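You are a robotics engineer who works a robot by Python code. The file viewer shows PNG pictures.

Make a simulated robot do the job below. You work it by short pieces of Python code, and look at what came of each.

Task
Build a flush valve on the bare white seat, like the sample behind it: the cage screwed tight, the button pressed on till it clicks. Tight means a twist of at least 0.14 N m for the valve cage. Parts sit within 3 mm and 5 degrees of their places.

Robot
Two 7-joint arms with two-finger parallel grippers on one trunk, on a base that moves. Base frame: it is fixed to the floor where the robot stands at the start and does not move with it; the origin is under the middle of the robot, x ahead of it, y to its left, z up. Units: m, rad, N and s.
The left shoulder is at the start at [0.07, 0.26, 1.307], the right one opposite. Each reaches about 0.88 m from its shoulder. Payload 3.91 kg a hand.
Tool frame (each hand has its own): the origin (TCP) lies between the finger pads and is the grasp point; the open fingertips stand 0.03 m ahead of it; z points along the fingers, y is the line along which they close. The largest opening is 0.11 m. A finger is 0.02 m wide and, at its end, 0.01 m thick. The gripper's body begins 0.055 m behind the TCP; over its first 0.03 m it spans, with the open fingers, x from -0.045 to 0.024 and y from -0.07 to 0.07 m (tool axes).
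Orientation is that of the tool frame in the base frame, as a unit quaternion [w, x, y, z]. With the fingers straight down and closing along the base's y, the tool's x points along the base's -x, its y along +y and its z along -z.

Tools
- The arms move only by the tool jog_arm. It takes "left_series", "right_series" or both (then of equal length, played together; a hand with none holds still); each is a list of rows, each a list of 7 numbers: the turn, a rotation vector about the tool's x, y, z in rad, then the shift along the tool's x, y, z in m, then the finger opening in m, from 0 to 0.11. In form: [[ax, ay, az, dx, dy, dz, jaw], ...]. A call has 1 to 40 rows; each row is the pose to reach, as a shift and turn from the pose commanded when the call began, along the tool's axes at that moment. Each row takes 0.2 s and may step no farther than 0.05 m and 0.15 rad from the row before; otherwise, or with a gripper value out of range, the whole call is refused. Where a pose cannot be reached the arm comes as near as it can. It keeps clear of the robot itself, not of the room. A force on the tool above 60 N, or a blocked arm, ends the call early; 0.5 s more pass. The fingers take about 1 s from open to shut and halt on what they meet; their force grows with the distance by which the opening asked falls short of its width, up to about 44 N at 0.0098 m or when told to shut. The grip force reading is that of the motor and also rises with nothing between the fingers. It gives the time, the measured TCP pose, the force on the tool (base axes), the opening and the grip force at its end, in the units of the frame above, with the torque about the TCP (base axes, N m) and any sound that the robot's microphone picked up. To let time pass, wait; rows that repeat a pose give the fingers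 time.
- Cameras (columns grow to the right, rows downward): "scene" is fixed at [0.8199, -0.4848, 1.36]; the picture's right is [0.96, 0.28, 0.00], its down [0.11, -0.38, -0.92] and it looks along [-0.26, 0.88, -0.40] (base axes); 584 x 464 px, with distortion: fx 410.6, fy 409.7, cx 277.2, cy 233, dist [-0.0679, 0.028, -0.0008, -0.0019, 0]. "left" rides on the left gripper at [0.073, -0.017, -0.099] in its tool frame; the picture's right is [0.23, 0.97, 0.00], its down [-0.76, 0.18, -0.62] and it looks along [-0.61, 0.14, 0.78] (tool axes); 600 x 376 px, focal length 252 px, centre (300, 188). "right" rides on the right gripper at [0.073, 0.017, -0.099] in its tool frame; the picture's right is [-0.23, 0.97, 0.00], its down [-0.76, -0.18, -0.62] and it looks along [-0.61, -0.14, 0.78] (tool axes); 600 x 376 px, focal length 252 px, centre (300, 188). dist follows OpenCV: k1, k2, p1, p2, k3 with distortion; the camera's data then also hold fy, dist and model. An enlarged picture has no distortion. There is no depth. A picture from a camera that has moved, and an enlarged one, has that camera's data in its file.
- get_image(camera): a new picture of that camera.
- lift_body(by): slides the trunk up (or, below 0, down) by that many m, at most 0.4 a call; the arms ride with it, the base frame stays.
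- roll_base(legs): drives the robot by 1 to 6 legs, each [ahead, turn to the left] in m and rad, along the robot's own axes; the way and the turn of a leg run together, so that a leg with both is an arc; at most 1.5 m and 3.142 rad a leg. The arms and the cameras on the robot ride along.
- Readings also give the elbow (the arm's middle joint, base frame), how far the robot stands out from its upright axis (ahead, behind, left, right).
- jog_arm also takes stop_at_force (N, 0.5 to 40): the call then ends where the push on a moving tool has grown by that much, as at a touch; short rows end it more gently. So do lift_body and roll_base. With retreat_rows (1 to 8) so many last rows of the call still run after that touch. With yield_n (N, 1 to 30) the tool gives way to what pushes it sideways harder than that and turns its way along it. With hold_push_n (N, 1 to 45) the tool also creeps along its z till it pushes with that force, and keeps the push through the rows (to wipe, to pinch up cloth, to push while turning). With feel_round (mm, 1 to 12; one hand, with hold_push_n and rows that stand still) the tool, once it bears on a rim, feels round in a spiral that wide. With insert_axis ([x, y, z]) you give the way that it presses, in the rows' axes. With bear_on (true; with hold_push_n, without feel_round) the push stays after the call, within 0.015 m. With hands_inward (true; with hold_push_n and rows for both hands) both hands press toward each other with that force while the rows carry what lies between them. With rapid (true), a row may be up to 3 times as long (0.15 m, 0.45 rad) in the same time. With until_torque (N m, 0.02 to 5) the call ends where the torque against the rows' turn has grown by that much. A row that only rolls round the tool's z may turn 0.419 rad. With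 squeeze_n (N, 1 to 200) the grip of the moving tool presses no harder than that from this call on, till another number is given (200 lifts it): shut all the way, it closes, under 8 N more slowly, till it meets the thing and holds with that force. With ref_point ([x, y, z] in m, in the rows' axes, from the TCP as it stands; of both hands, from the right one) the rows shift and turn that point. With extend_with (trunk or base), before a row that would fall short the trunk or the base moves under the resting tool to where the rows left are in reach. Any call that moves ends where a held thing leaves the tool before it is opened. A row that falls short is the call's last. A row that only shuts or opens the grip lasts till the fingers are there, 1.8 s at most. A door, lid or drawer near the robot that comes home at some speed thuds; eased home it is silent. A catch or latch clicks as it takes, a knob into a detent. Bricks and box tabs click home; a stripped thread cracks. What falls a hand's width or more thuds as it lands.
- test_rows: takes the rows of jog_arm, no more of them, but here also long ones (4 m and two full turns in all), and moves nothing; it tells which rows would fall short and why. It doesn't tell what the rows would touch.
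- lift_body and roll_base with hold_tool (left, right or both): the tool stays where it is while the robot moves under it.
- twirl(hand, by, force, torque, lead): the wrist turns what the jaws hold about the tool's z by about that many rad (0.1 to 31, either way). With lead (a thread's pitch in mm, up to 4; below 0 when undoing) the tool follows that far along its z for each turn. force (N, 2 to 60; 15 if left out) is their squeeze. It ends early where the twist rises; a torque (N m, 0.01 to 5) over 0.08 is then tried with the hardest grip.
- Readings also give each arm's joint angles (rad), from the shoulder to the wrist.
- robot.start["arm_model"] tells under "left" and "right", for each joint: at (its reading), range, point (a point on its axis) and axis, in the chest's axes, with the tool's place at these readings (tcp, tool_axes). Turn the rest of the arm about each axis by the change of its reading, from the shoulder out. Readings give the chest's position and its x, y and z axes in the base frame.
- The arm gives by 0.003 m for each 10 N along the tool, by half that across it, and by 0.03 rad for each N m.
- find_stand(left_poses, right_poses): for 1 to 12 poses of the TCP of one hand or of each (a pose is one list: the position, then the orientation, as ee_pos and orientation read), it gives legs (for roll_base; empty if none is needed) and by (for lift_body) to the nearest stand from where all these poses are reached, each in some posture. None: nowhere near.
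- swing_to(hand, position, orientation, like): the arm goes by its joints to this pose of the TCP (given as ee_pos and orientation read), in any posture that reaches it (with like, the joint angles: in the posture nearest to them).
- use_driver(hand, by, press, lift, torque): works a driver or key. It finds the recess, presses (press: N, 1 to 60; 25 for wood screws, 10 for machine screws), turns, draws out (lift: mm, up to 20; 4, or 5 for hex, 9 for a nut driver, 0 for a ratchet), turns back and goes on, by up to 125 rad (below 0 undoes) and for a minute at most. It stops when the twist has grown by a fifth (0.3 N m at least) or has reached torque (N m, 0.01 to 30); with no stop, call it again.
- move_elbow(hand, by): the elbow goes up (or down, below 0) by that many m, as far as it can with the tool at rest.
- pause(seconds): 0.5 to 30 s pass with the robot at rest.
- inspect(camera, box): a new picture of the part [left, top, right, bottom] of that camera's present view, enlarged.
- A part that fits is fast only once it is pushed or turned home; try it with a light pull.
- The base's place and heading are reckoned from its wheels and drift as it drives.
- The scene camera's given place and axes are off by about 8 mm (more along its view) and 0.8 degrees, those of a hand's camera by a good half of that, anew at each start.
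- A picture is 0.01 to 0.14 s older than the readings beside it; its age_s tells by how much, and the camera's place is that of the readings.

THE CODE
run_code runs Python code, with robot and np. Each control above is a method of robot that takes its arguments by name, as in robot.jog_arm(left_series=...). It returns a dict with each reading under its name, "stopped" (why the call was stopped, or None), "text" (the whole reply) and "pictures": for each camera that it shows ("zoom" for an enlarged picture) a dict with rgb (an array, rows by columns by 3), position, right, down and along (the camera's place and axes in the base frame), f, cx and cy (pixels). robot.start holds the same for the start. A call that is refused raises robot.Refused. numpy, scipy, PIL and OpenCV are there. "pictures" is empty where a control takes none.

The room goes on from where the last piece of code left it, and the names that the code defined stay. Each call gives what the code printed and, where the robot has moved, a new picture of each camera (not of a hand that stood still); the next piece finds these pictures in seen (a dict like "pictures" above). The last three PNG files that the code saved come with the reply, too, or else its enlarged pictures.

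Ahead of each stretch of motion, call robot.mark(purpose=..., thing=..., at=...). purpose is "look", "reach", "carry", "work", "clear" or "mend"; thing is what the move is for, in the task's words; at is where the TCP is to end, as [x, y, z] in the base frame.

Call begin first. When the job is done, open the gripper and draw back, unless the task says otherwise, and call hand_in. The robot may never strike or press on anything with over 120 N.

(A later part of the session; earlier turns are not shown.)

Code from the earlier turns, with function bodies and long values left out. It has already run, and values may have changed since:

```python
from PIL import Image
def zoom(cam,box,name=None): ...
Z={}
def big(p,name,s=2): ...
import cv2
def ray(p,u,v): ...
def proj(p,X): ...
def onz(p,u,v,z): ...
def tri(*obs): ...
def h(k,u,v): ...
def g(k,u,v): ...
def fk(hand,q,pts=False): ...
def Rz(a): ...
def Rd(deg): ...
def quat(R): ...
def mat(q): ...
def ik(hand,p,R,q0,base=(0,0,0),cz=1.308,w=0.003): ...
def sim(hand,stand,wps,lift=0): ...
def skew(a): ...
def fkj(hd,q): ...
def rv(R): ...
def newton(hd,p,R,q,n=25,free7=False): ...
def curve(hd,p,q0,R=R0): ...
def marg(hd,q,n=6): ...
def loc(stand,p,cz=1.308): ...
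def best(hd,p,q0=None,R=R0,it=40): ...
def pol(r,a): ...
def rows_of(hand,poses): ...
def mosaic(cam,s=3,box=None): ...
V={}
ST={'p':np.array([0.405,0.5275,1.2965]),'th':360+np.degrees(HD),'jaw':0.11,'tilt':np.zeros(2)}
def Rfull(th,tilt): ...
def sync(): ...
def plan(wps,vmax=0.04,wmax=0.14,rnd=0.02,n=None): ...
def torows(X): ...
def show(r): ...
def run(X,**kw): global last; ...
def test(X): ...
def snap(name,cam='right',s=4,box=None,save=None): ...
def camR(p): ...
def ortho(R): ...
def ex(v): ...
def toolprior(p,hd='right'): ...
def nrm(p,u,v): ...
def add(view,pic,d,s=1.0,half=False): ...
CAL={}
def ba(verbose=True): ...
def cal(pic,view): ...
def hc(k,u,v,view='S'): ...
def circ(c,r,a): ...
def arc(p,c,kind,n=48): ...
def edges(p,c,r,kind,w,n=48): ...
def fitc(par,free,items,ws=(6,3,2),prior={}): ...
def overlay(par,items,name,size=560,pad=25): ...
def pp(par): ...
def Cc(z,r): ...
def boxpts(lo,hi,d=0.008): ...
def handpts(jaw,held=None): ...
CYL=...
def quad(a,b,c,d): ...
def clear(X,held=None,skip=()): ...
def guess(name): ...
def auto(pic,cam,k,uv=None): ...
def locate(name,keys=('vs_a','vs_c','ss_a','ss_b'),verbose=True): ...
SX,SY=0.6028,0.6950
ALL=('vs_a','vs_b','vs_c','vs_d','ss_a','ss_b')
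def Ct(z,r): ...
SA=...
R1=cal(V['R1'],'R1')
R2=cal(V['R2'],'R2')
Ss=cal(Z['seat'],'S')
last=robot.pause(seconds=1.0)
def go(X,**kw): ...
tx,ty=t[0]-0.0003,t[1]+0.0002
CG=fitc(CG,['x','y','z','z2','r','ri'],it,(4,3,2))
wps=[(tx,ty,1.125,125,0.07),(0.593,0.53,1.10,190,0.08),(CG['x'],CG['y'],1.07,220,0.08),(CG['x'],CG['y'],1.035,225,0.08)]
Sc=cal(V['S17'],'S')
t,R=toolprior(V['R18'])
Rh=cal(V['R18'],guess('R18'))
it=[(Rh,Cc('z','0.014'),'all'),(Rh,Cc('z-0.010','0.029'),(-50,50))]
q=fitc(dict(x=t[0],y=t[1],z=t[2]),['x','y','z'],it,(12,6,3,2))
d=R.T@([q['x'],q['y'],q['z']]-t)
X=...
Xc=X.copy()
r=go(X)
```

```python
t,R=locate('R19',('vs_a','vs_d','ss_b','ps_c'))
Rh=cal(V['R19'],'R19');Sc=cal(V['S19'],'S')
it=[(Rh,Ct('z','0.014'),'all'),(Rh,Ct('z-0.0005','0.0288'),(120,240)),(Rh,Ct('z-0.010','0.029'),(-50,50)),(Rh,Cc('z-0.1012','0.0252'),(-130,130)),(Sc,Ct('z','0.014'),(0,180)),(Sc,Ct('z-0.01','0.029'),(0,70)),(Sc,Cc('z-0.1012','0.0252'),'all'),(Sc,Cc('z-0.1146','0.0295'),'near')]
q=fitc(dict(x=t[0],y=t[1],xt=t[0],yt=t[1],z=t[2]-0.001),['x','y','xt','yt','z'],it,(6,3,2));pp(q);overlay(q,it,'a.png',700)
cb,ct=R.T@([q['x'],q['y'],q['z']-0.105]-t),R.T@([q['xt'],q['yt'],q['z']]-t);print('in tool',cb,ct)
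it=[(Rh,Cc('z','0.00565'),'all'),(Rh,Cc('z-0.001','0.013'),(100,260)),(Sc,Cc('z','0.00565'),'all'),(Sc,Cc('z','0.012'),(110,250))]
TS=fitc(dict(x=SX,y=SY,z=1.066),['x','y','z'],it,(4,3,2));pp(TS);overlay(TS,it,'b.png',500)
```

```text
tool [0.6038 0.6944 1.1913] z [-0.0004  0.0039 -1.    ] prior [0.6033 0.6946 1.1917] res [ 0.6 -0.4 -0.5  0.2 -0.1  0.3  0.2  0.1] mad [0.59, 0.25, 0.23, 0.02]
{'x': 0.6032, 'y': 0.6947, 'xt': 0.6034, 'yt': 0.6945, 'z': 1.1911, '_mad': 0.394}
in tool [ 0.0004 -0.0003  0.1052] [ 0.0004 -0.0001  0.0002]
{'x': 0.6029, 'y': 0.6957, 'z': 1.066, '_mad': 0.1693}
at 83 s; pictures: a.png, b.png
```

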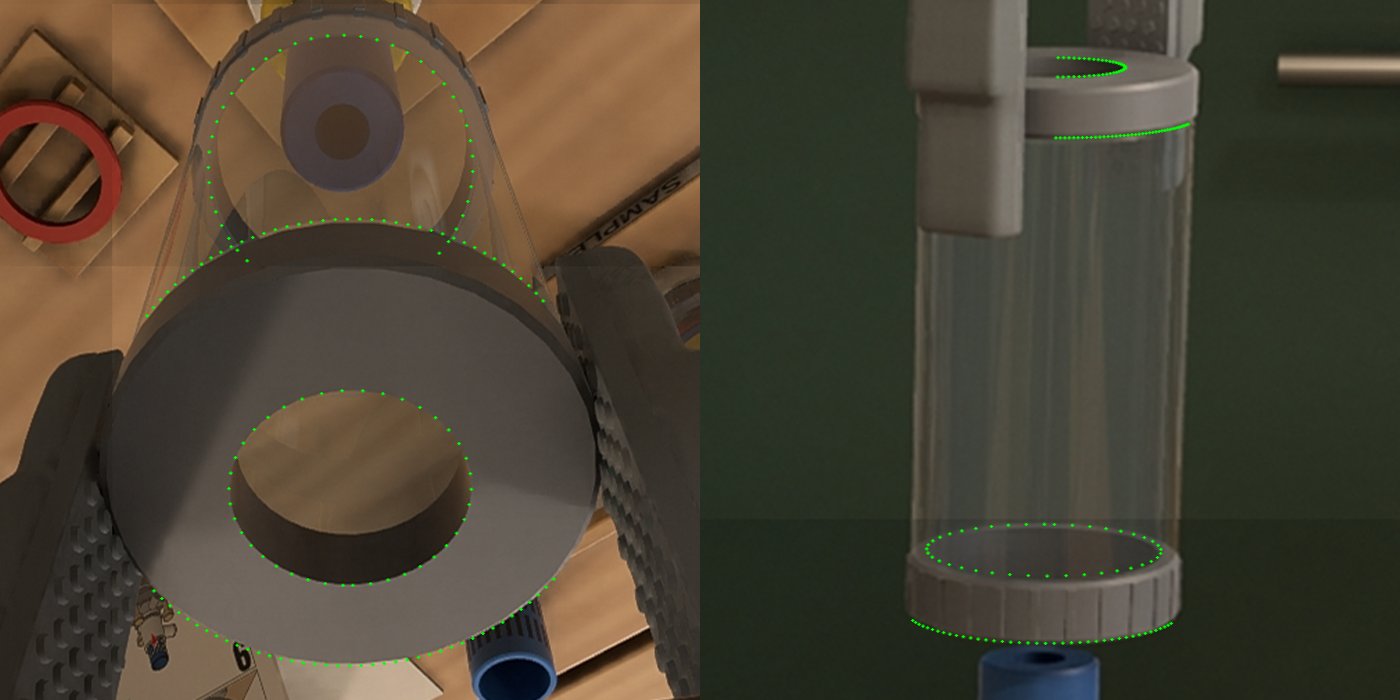

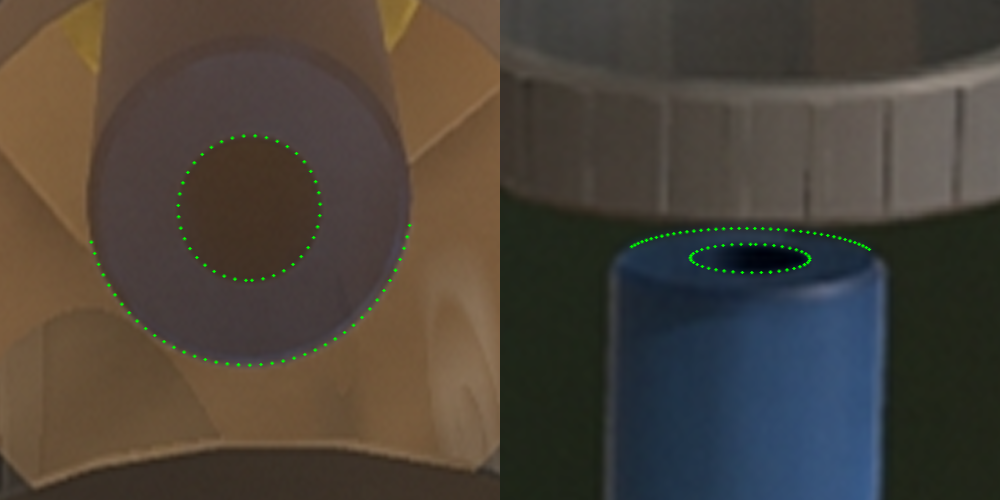

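```python
ST['p']=t.copy()
tx,ty=t[0]-0.0005,t[1]+0.0007
X=plan([(tx,ty,1.092,340,0)],vmax=0.016)
r=go(X)
snap('R20','right',3,[150,0,550,250],'c.png')
snap('S20','scene',6,[270,140,367,217])
t,R=locate('R20',('vs_a','vs_d','ss_b'))
Rh=cal(V['R20'],'R20');Sc=cal(V['S20'],'S')
print('cage bottom',t+R@cb,'top',t+R@ct)
it=[(Sc,Ct('z','0.014'),(0,180)),(Sc,Ct('z-0.01','0.029'),(0,70)),(Sc,Cc('z-0.1012','0.0252'),(-120,120)),(Sc,Cc('z-0.1146','0.0295'),'near'),(Rh,Ct('z','0.014'),'all'),(Rh,Ct('z-0.0005','0.0288'),(120,240)),(Rh,Ct('z-0.010','0.029'),(-50,50)),(Rh,Cc('z-0.1012','0.0252'),(-100,100))]
q=fitc(dict(x=t[0],y=t[1],xt=t[0],yt=t[1],z=t[2]-0.001),['x','y','xt','yt','z'],it,(4,3,2));pp(q);overlay(q,it,'a.png',700)
```

```text
t 84.8 stopped: None | pos [0.6021, 0.6966, 1.0916] cmd [0.6033 0.6951 1.092 ] zaxis [-0.002  0.002 -1.   ] yaw 339.7 
  F [0.2, 0.7, -0.5] T [-0.02, 0.01, 0.0] open 0.0571 grip 13.0 q [1.73, -0.122, -2.192, 1.208, -1.009, 0.363, -2.222] elbow [0.6236, 0.4728, 1.4581] cz 1.4174
  * right joints allow a turn about the tool's z of : [5.411, -1.047]
tool [0.6041 0.6957 1.0911] z [-0.001   0.0022 -1.    ] prior [0.6029 0.6967 1.0914] res [ 0.5 -0.1 -0.9  0.3  0.3 -0. ] mad [0.34, 0.27, 0.24]
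cage bottom [0.6035 0.6958 0.9859] top [0.6037 0.6958 1.0909]
{'x': 0.6038, 'y': 0.6958, 'xt': 0.6042, 'yt': 0.6956, 'z': 1.0902, '_mad': 0.4805}
at 85 s; pictures: scene, right, c.png, a.png
```

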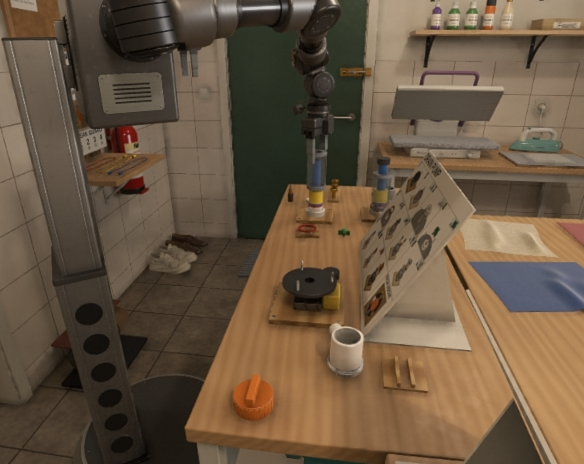

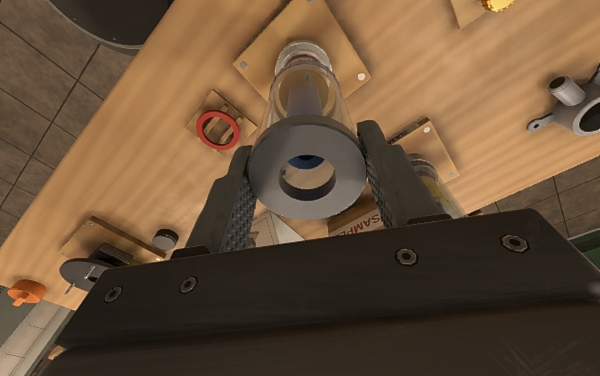

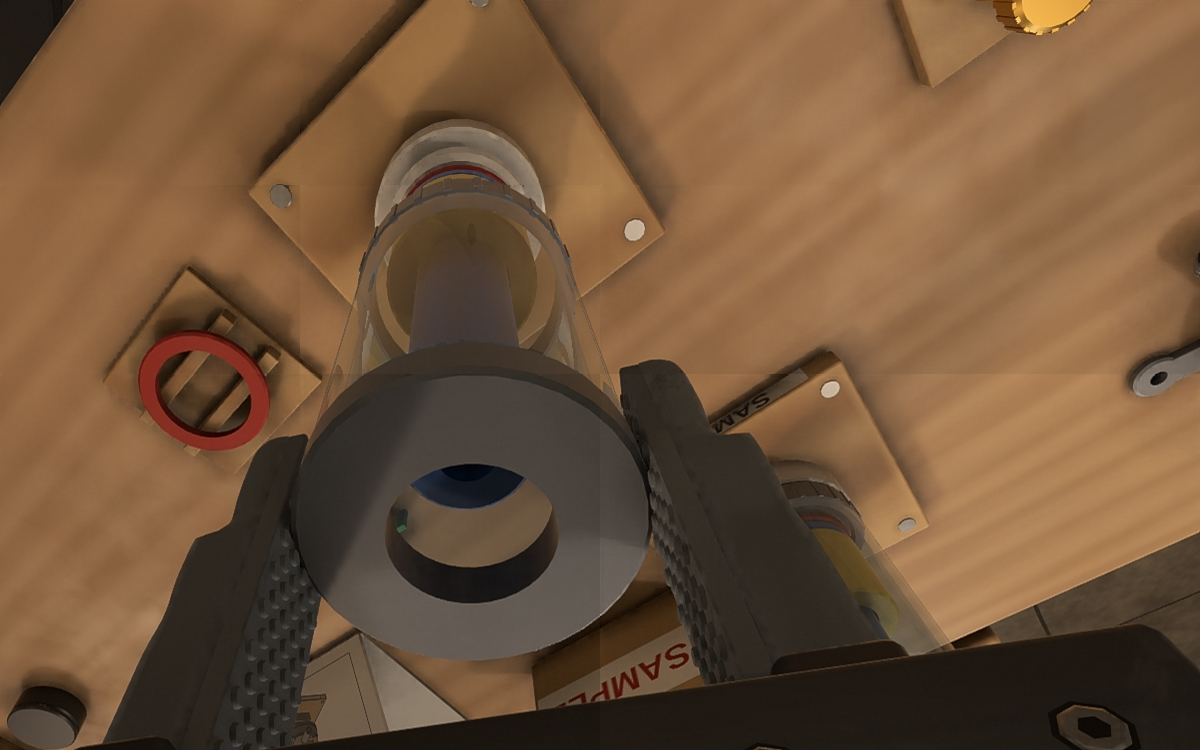

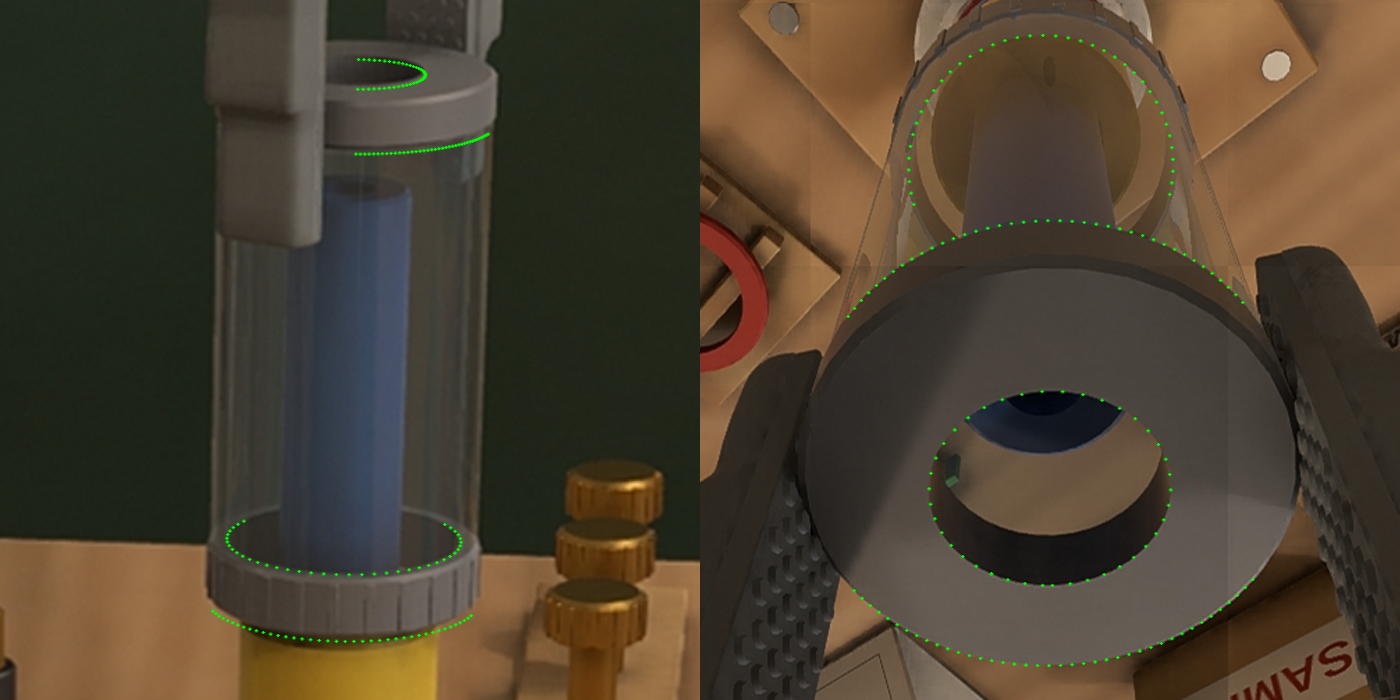

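```python
ST['p']=t.copy()
tx,ty=t[0]-0.0008,t[1]-0.0005
zs=np.r_[t[2]-0.002,t[2]-0.005,np.arange(1.082,1.0435,-0.0038),1.041,1.039,np.arange(1.0375,1.0235,-0.0012)]
X=np.array([[tx,ty,z,340,0] for z in zs]);X[0,:2]=(t[:2]+[tx,ty])/2
r=go(X,stop_at_force=5)
def cagelook(n,keys=('vs_a','vs_d','ss_b'),box=[150,0,550,250]):
    snap('R%d'%n,'right',3,box,'a.png')
    snap('S%d'%n,'scene',6,[270,150,367,227],'b.png')
    snap('L%d'%n,'left',6,[0,55,100,118],'c.png')
    t,R=locate('R%d'%n,keys)
    print('cage bottom',t+R@cb,'top',t+R@ct)
    return t,R
t,R=cagelook(21)
```

```text
t 90.6 stopped: stopped in row 26 (right hand): the force on the tool changed by as much as was asked; the commanded pose now lies on the row's line, as far along as the tool got | pos [0.602, 0.6965, 1.0292] cmd [0.6033 0.6952 1.0243] zaxis [ 0.002  0.002 -1.   ] yaw 339.7 
  F [3.2, -0.8, 1.0] T [0.06, -0.04, 0.0] open 0.0571 grip 13.6 q [1.595, -0.141, -2.199, 1.105, -0.998, 0.288, -2.283] elbow [0.6201, 0.48, 1.4066] cz 1.4138
  * right joints allow a turn about the tool's z of : [5.585, -0.873]
  * stopped in row 26 (right hand) : the force on the tool changed by as much as was asked; the commanded pose now lies on the row's line, as far along as the tool got
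tool [0.6028 0.6956 1.0289] z [ 0.0008  0.0027 -1.    ] prior [0.6024 0.6963 1.0292] res [ 0.5 -0.4 -1.1  0.5  0.5  0.1] mad [0.19, 0.29, 0.26]
cage bottom [0.6024 0.6958 0.9237] top [0.6024 0.6957 1.0287]
at 91 s; pictures: scene, right, a.png, b.png, c.png
```

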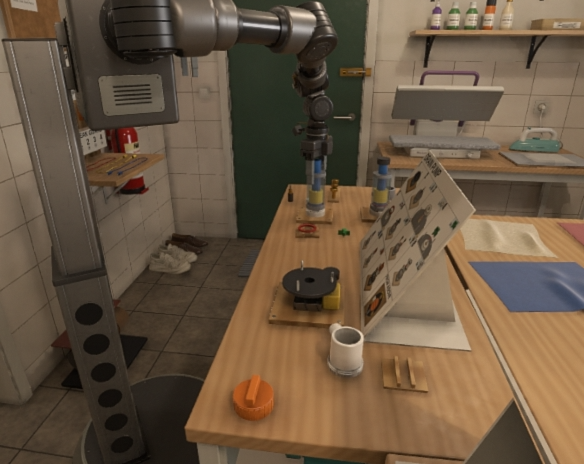

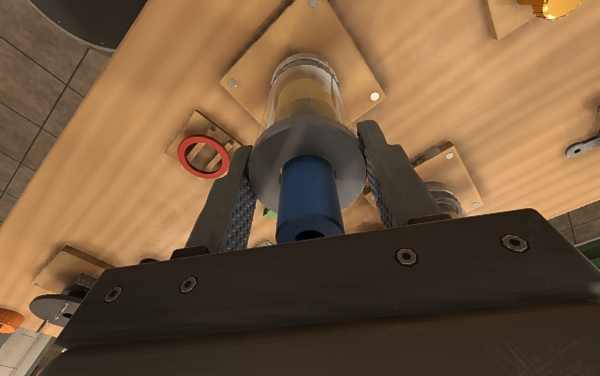

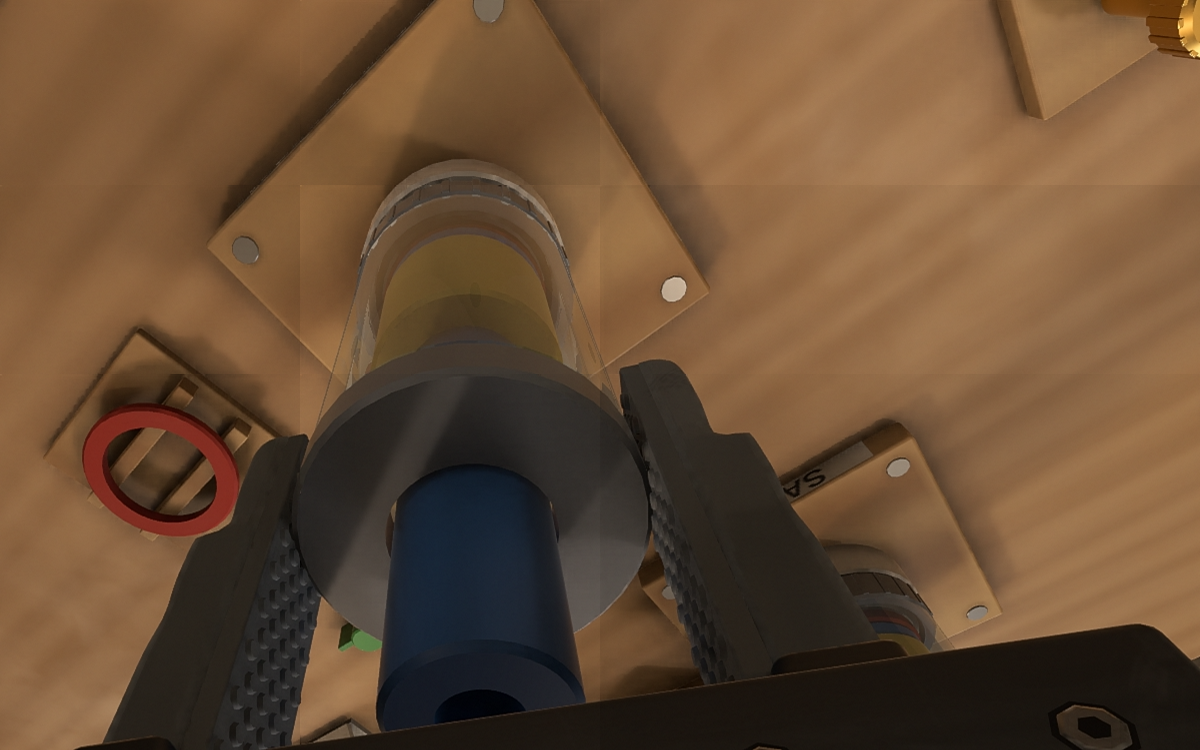

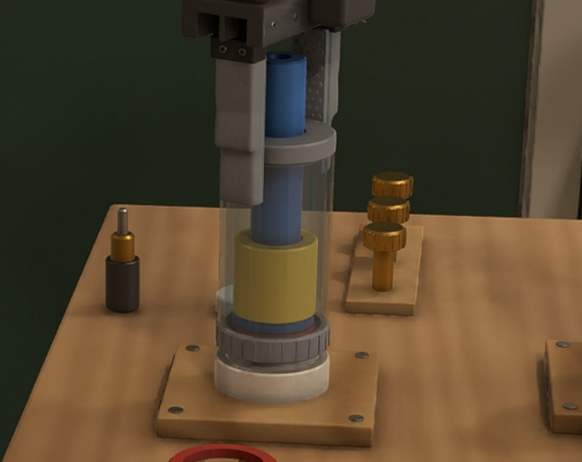

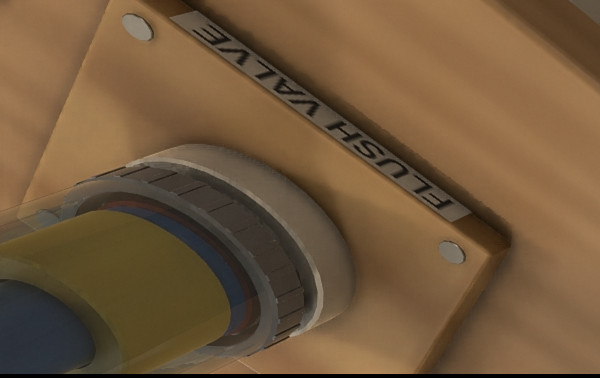

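```python
ST['p']=t.copy()
robot.mark(purpose='work',thing='screw the valve cage onto the seat',at=[SX,SY,1.023])
def stroke(ang,step,dxy=(0,0),dz=0,jaw=0):
    n=int(np.ceil(abs(ang)/step))+2;w=np.ones(n);w[[0,-1]]=0.3;w[[1,-2]]=0.7;c=np.cumsum(w)/w.sum()
    return np.array([[ST['p'][0]+dxy[0],ST['p'][1]+dxy[1],ST['p'][2]+dz*k,ST['th']-np.degrees(ang)*k,jaw] for k in c])
X=stroke(4.9,0.25,(0.0003,-0.0003))
print(np.array(torows(X))[[0,1,2,-1]])
r=go(X,hold_push_n=3,until_torque=0.12)
t,R=cagelook(22,('vs_a','vs_c','vs_b','ss_a'),[50,0,450,250])
```

```text
[[ 0.      0.      0.0735 -0.0004 -0.0002  0.      0.    ]
 [ 0.      0.      0.245  -0.0004 -0.0002  0.      0.    ]
 [ 0.      0.      0.49   -0.0004 -0.0002  0.      0.    ]
 [ 0.      0.      4.9    -0.0004 -0.0002  0.      0.    ]]
t 95.4 stopped: None | pos [0.6021, 0.6956, 1.0258] cmd [0.6031 0.6953 1.0289] zaxis [ 0.001  0.003 -1.   ] yaw 58.8 
  F [2.1, 0.7, 1.1] T [-0.01, -0.05, -0.04] open 0.0571 grip 13.2 q [1.304, -0.087, -1.473, 0.857, -1.48, -0.278, 2.211] elbow [0.6202, 0.4621, 1.3196] cz 1.4139
  * right joints allow a turn about the tool's z of : [0.698, -5.76]
tool [0.6025 0.695  1.0253] z [-0.0016  0.0017 -1.    ] prior [0.6023 0.6943 1.0256] res [-2.1 -0.   0.5  0.3  1.   0.2  0.6 -0.5] mad [0.27, 0.49, 0.41, 0.2]
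cage bottom [0.6024 0.6947 0.9201] top [0.6024 0.6947 1.0251]
at 95 s; pictures: scene, right, a.png, b.png, c.png
```

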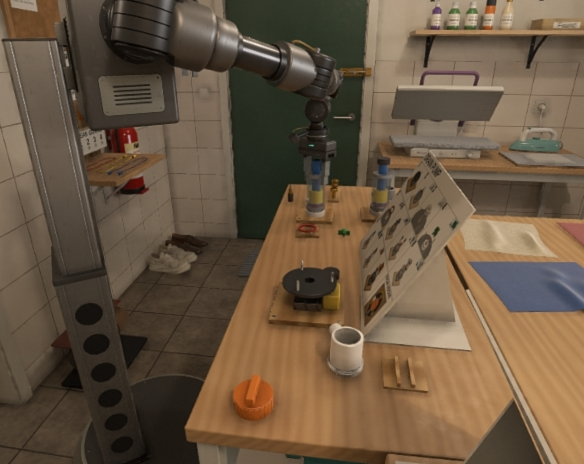

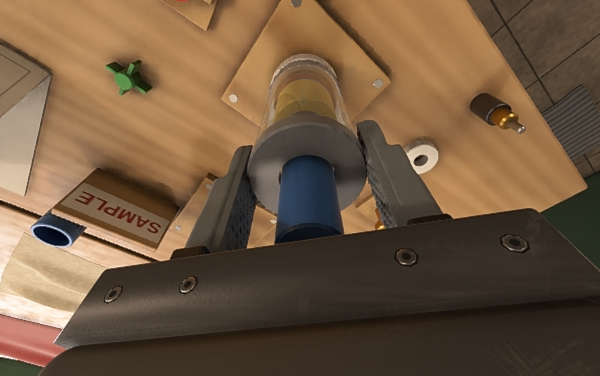

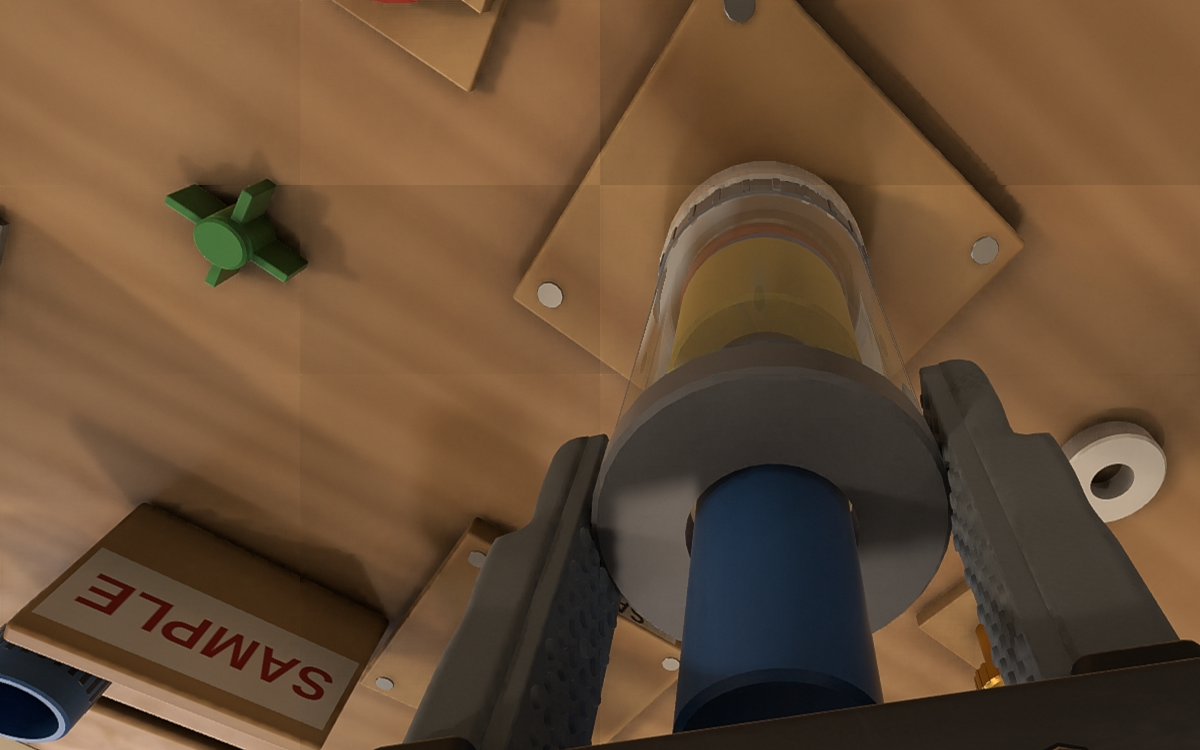

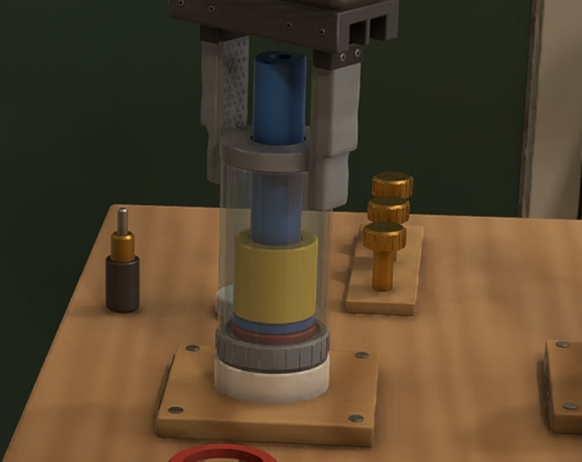

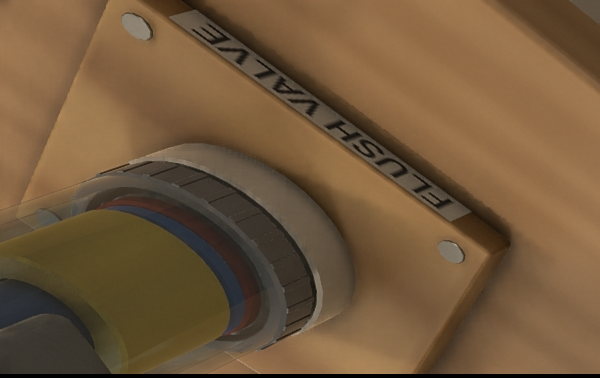

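```python
ST['p']=np.array([t[0]-0.0002,t[1],t[2]-0.0002])
X=np.vstack([[[*ST['p'],ST['th'],0.069]],stroke(-4.3,0.33,jaw=0.069)])
r=go(X)
snap('R23','right',3,[100,0,500,250],'a.png')
Rh=cal(V['R23'],guess('R23'));print({k:proj(Rh,CAL['P'][k])[0].round() for k in ALL})
```

```text
t 99.4 stopped: None | pos [0.6002, 0.6966, 1.0247] cmd [0.6023 0.695  1.0251] zaxis [ 0.004 -0.    -1.   ] yaw 305.6 
  F [0.3, -0.6, 0.5] T [-0.01, -0.01, -0.02] open 0.0688 grip 0.1 q [1.581, -0.15, -2.197, 1.084, -1.009, 0.284, -1.698] elbow [0.6165, 0.484, 1.4004] cz 1.414
  * right joints allow a turn about the tool's z of : [5.061, -1.571]
{'vs_a': array([442., 376.]), 'vs_b': array([495.,  47.]), 'vs_c': array([707., 444.]), 'vs_d': array([829., 159.]), 'ss_a': array([1031.,  446.]), 'ss_b': array([1240.,  162.])}
at 99 s; pictures: scene, right, a.png
```

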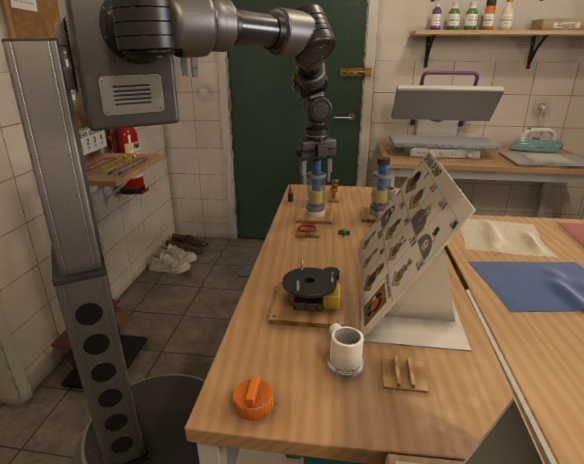

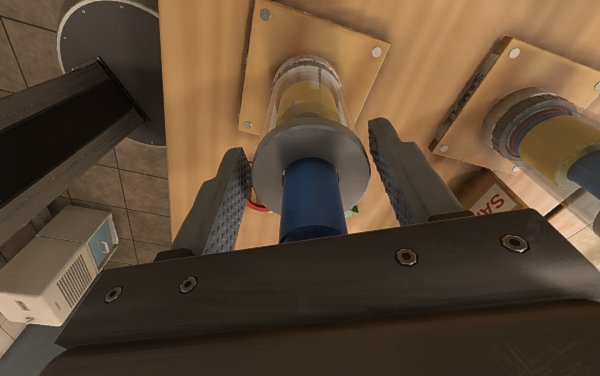

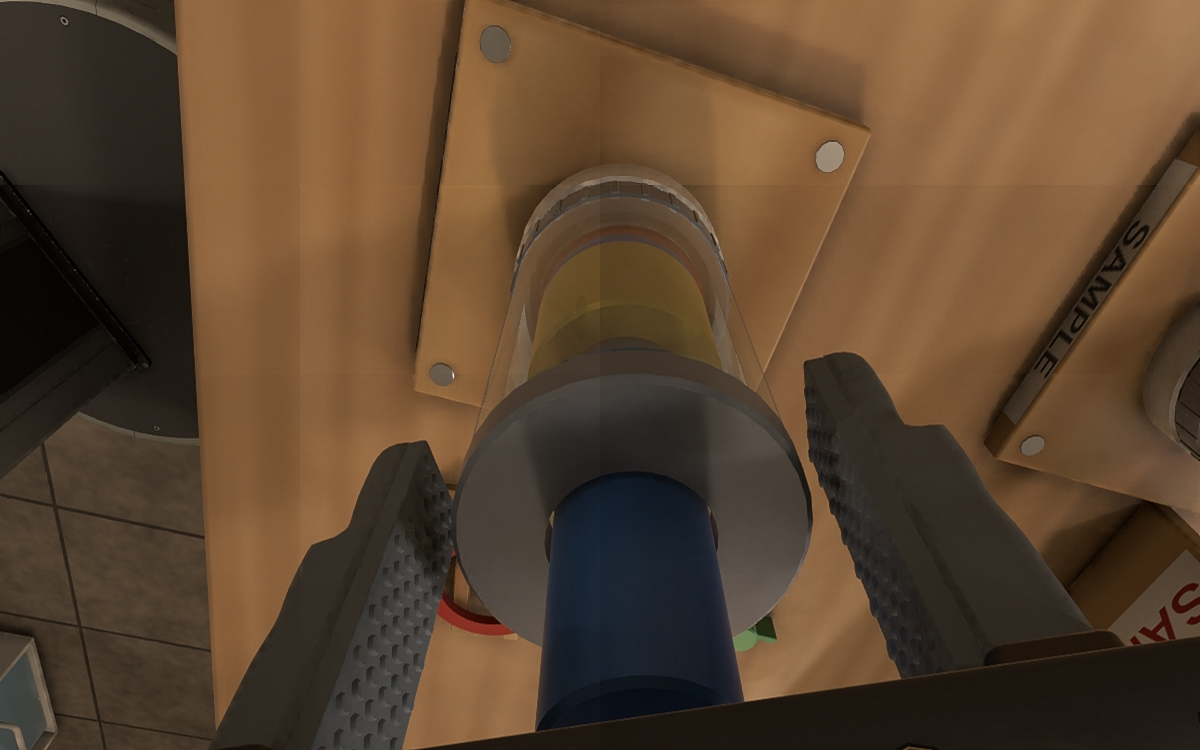

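```python
t,R=locate('R23',('vs_a','vs_b','vs_d','ss_a'))
ST['p']=t.copy()
r=run([[SX,SY,t[2],ST['th'],0.062],[SX,SY,t[2],ST['th'],0.0],[SX,SY,t[2],ST['th'],0.0]],squeeze_n=9)
if np.linalg.norm(r['right_ft_force'])<6 and r['right_opening']<0.06:
    steps=np.r_[0.05,0.1,[0.145]*12,0.12,0.1,0.08,[0.06]*23];c=np.cumsum(steps)
    th0=ST['th'];z0=ST['p'][2]
    X=np.array([[SX,SY,z0-0.004*a/2/np.pi,th0-np.degrees(a),0] for a in c])
    r=go(X,until_torque=0.1)
snap('S24','scene',6,[270,150,367,227],'b.png')
snap('L24','left',6,[0,55,100,118],'c.png');
```

```text
tool [0.6011 0.6954 1.0243] z [ 0.0044 -0.0012 -1.    ] prior [0.6007 0.6961 1.025 ] res [-0.2 -0.7 -0.4  0.5  0.6  0.6 -0.  -0.7] mad [0.83, 0.89, 0.49, 0.24]
t 101.6 stopped: None | pos [0.602, 0.6965, 1.0246] cmd [0.6028 0.695  1.0243] zaxis [ 0.007 -0.004 -1.   ] yaw 305.7 
  F [-0.2, 0.6, -0.6] T [-0.02, 0.01, 0.01] open 0.0574 grip 8.5 q [1.581, -0.148, -2.199, 1.082, -1.007, 0.286, -1.702] elbow [0.6161, 0.4782, 1.401] cz 1.414
  * left_mean force : [-0.08, 0.16, -0.07]
  * right_mean force : [-0.39, 0.26, 0.08]
  * right joints allow a turn about the tool's z of : [5.061, -1.571]
t 104.0 stopped: stopped in row 10 (right hand): the torque grew by the amount asked; the commanded pose is now the measured one | pos [0.6022, 0.6967, 1.0244] cmd [0.6028 0.695  1.022 ] zaxis [ 0.003 -0.001 -1.   ] yaw 244.0 
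  F [-0.4, 1.6, 0.2] T [0.03, 0.0, -0.17] open 0.0574 grip 8.6 q [1.478, -0.108, -1.946, 0.993, -1.215, 0.115, -0.796] elbow [0.6213, 0.4726, 1.3685] cz 1.4147
  * right joints allow a turn about the tool's z of : [4.014, -2.618]
  * stopped in row 10 (right hand) : the torque grew by the amount asked; the commanded pose is now the measured one
at 104 s; pictures: scene, right, b.png, c.png
```

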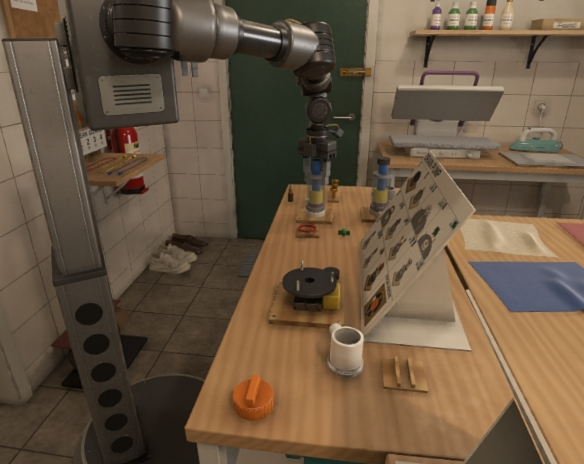

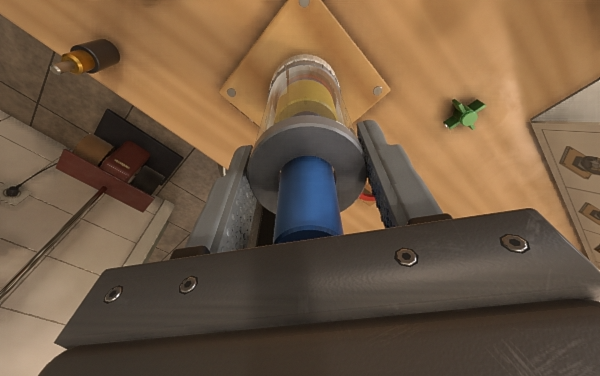

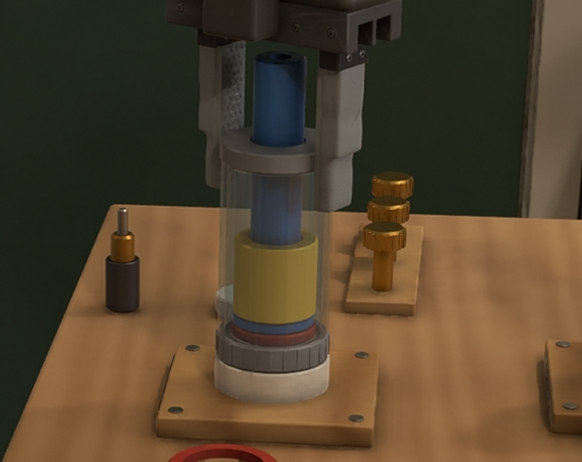

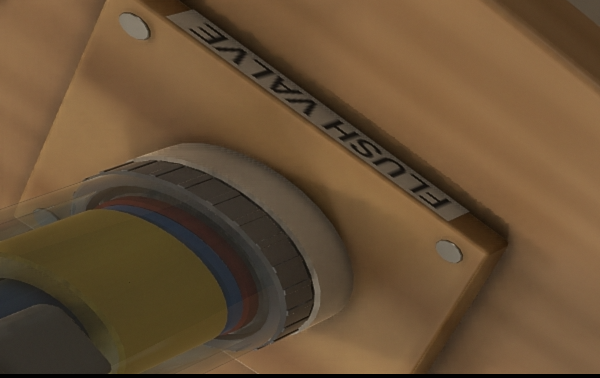

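```python
def cageh(name):
    Sc=cal(V[name],'S')
    it=[(Sc,Cc('z-0.01','0.029'),(-60,30)),(Sc,Cc('z','0.014'),(-60,60))]
    q=fitc(dict(x=SX,y=SY,z=1.024),['z'],it,(4,3,2));return q,it
for n in ('S22','S24'): q,it=cageh(n);pp(q)
Sa=cal(Z['sample'],'S');its=[(Sa,Cc('z-0.01','0.029'),(-60,30)),(Sa,Cc('z','0.014'),(-60,60))]
pp(fitc(dict(x=SA['x'],y=SA['y'],z=1.024),['z'],its,(4,3,2)))
snap('R24','right',3,[100,0,500,250])
t,R=locate('R24',('vs_c','vs_b'))
ims=[]
for n,x0 in (('R21',150),('R22',50),('R23',100),('R24',100)):
    im=V[n]['rgb'][140:300,(260-x0)*3:(350-x0)*3];ims.append(cv2.resize(im,None,fx=3,fy=3,interpolation=cv2.INTER_CUBIC))
Image.fromarray(np.vstack([np.hstack(ims[:2]),np.hstack(ims[2:])])).save('a.png')
snap('L24b','left',6,[0,70,100,190],'c.png');print(last['text'])
```

```text
{'x': 0.6028, 'y': 0.695, 'z': 1.0245, '_mad': 0.1335}
{'x': 0.6028, 'y': 0.695, 'z': 1.0236, '_mad': 0.2941}
{'x': 0.7975, 'y': 0.7481, 'z': 1.0235, '_mad': 0.3562}
tool [0.603  0.6953 1.0231] z [ 0.0024 -0.0022 -1.    ] prior [0.6038 0.6957 1.0241] res [-0.5  0.4  0.4 -0.4] mad [0.24, 0.46]
clock: 104.0
left_ee_pos: [0.1056, 0.9017, 1.3214]
left_orientation: [0.0, -0.367, 0.93, 0.0]
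left_ft_force: [0.5, -0.5, -0.2]
left_torque: [0.0, 0.01, -0.04]
left_opening: 0.1099
left_finger_force: 0.0
left_joint angles: [-0.113, 2.234, 0.155, 2.199, -1.152, 0.524, 2.405]
left_elbow: [-0.1136, 0.8074, 1.6478]
right_ee_pos: [0.6022, 0.6967, 1.0244]
right_orientation: [0.001, 0.848, 0.53, 0.001]
right_ft_force: [-0.4, 1.6, 0.2]
right_torque: [0.03, 0.0, -0.17]
right_opening: 0.0574
right_finger_force: 8.6
right_joint angles: [1.478, -0.108, -1.946, 0.993, -1.215, 0.115, -0.796]
right_elbow: [0.6213, 0.4726, 1.3685]
right joints allow a turn about the tool's z of: [4.014, -2.618]
trunk travel left (down, up): [-0.924, 0.016]
robot x, y, heading: [0.1754, 0.3167, 0.751]
stands out: [0.675, 0.284, 0.641, 0.323]
chest position: [0.172, 0.314, 1.4147]
chest axes: [[0.7308, 0.6826, -0.0004], [-0.6826, 0.7308, -0.0008], [-0.0003, 0.0008, 1.0]]
stopped in row 10 (right hand): the torque grew by the amount asked; the commanded pose is now the measured one
at 104 s; pictures: a.png, c.png
```

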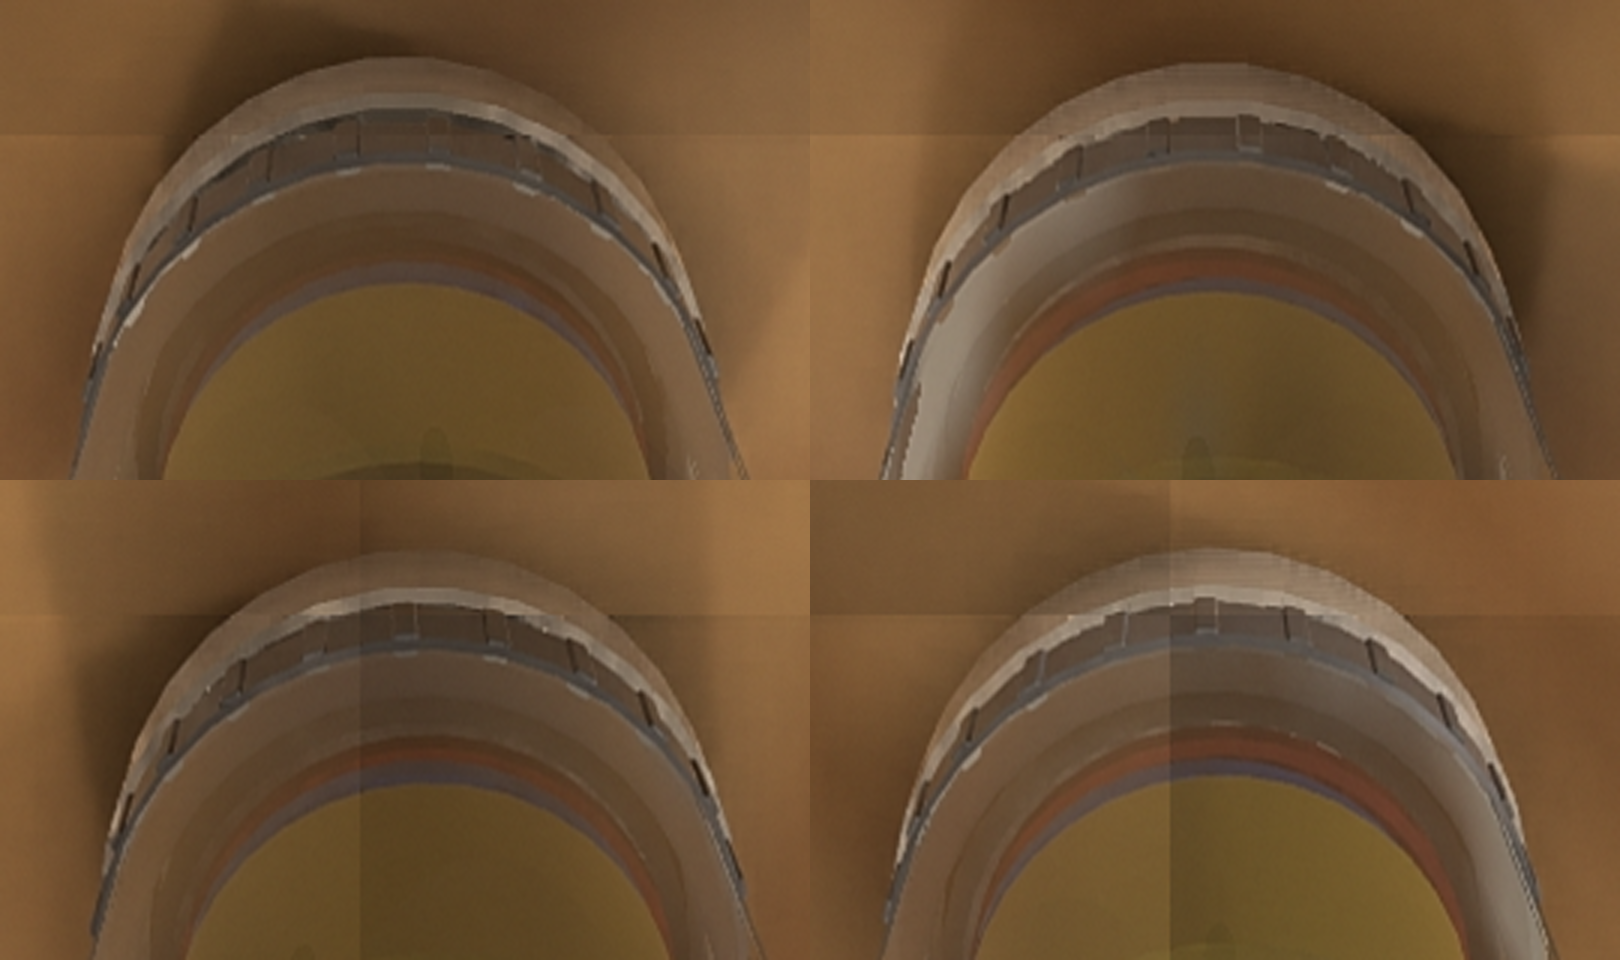

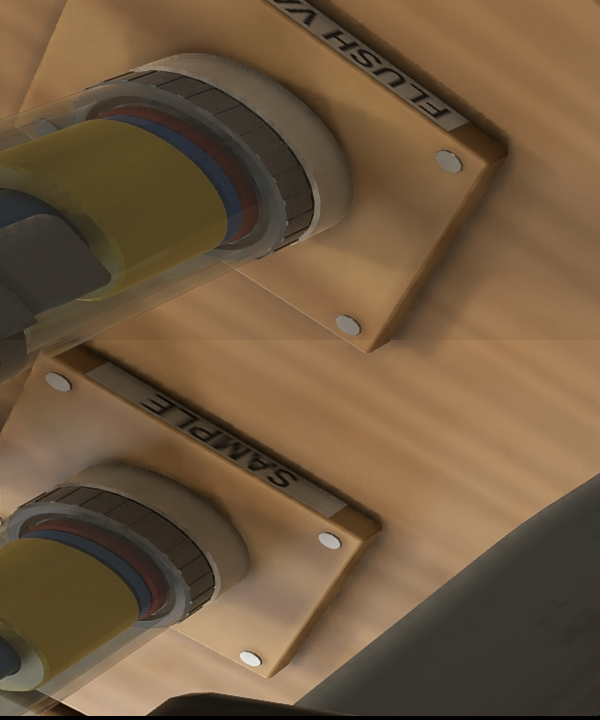

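```python
ST['p']=t.copy();ST['th']=244.0
def nudge(a,n=4,**kw):
    th0=ST['th']
    X=[[*ST['p'],th0-np.degrees(a)*(i+1)/n,0] for i in range(n)]
    return run(X,**kw)
r=nudge(0.05)
```

```text
t 105.0 stopped: None | pos [0.6022, 0.6967, 1.0244] cmd [0.603  0.6953 1.0231] zaxis [ 0.003 -0.001 -1.   ] yaw 242.1 
  F [0.6, 3.4, -0.3] T [0.02, -0.01, 0.18] open 0.0574 grip 7.8 q [1.475, -0.108, -1.937, 0.993, -1.22, 0.108, -0.766] elbow [0.6213, 0.4726, 1.3685] cz 1.4134
  * right joints allow a turn about the tool's z of : [3.84, -2.618]
at 105 s; pictures: scene
```

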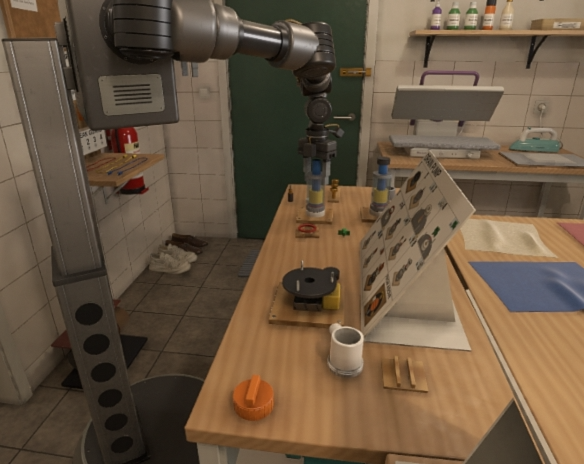

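```python
snap('R25','right',6,[255,40,355,103],'a.png')
r=nudge(0.045)
snap('R26','right',6,[255,40,355,103],'b.png');
```

```text
t 105.9 stopped: None | pos [0.6022, 0.6967, 1.0243] cmd [0.603  0.6953 1.0231] zaxis [ 0.003 -0.001 -1.   ] yaw 239.7 
  F [0.2, 3.0, 1.1] T [0.05, -0.04, 0.15] open 0.0574 grip 8.3 q [1.471, -0.106, -1.929, 0.986, -1.227, 0.103, -0.733] elbow [0.6248, 0.4762, 1.3663] cz 1.4148
  * right joints allow a turn about the tool's z of : [3.84, -2.618]
at 106 s; pictures: scene, a.png, b.png
```

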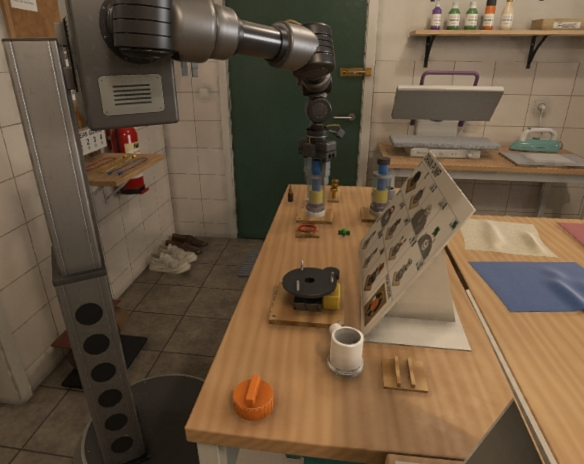

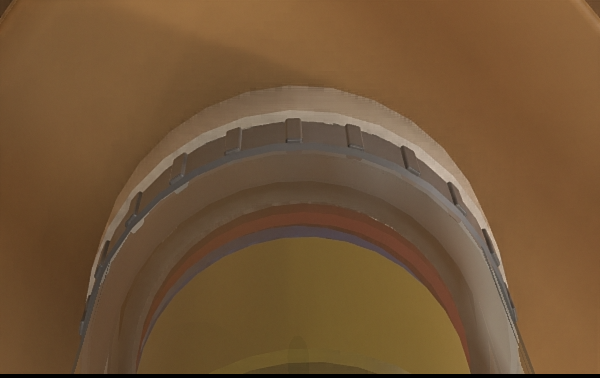

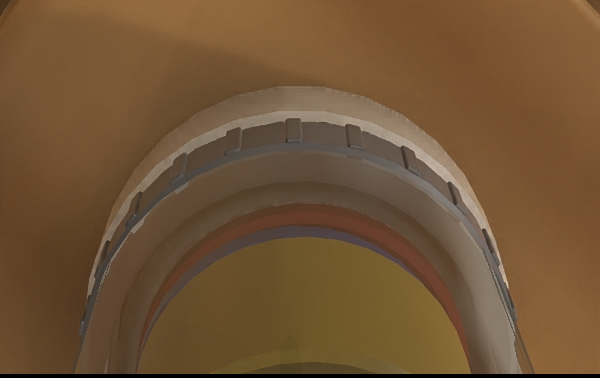

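```python
r=nudge(0.14,5)
snap('R27','right',6,[255,40,355,103],'b.png');
```

```text
t 107.2 stopped: None | pos [0.6021, 0.6963, 1.0243] cmd [0.603  0.6953 1.0231] zaxis [ 0.004 -0.    -1.   ] yaw 231.8 
  F [1.0, 3.4, 0.0] T [0.02, -0.01, 0.28] open 0.0575 grip 9.6 q [1.459, -0.103, -1.897, 0.981, -1.25, 0.077, -0.609] elbow [0.624, 0.4734, 1.3626] cz 1.4147
  * right joints allow a turn about the tool's z of : [3.665, -2.793]
at 107 s; pictures: scene, right, b.png
```

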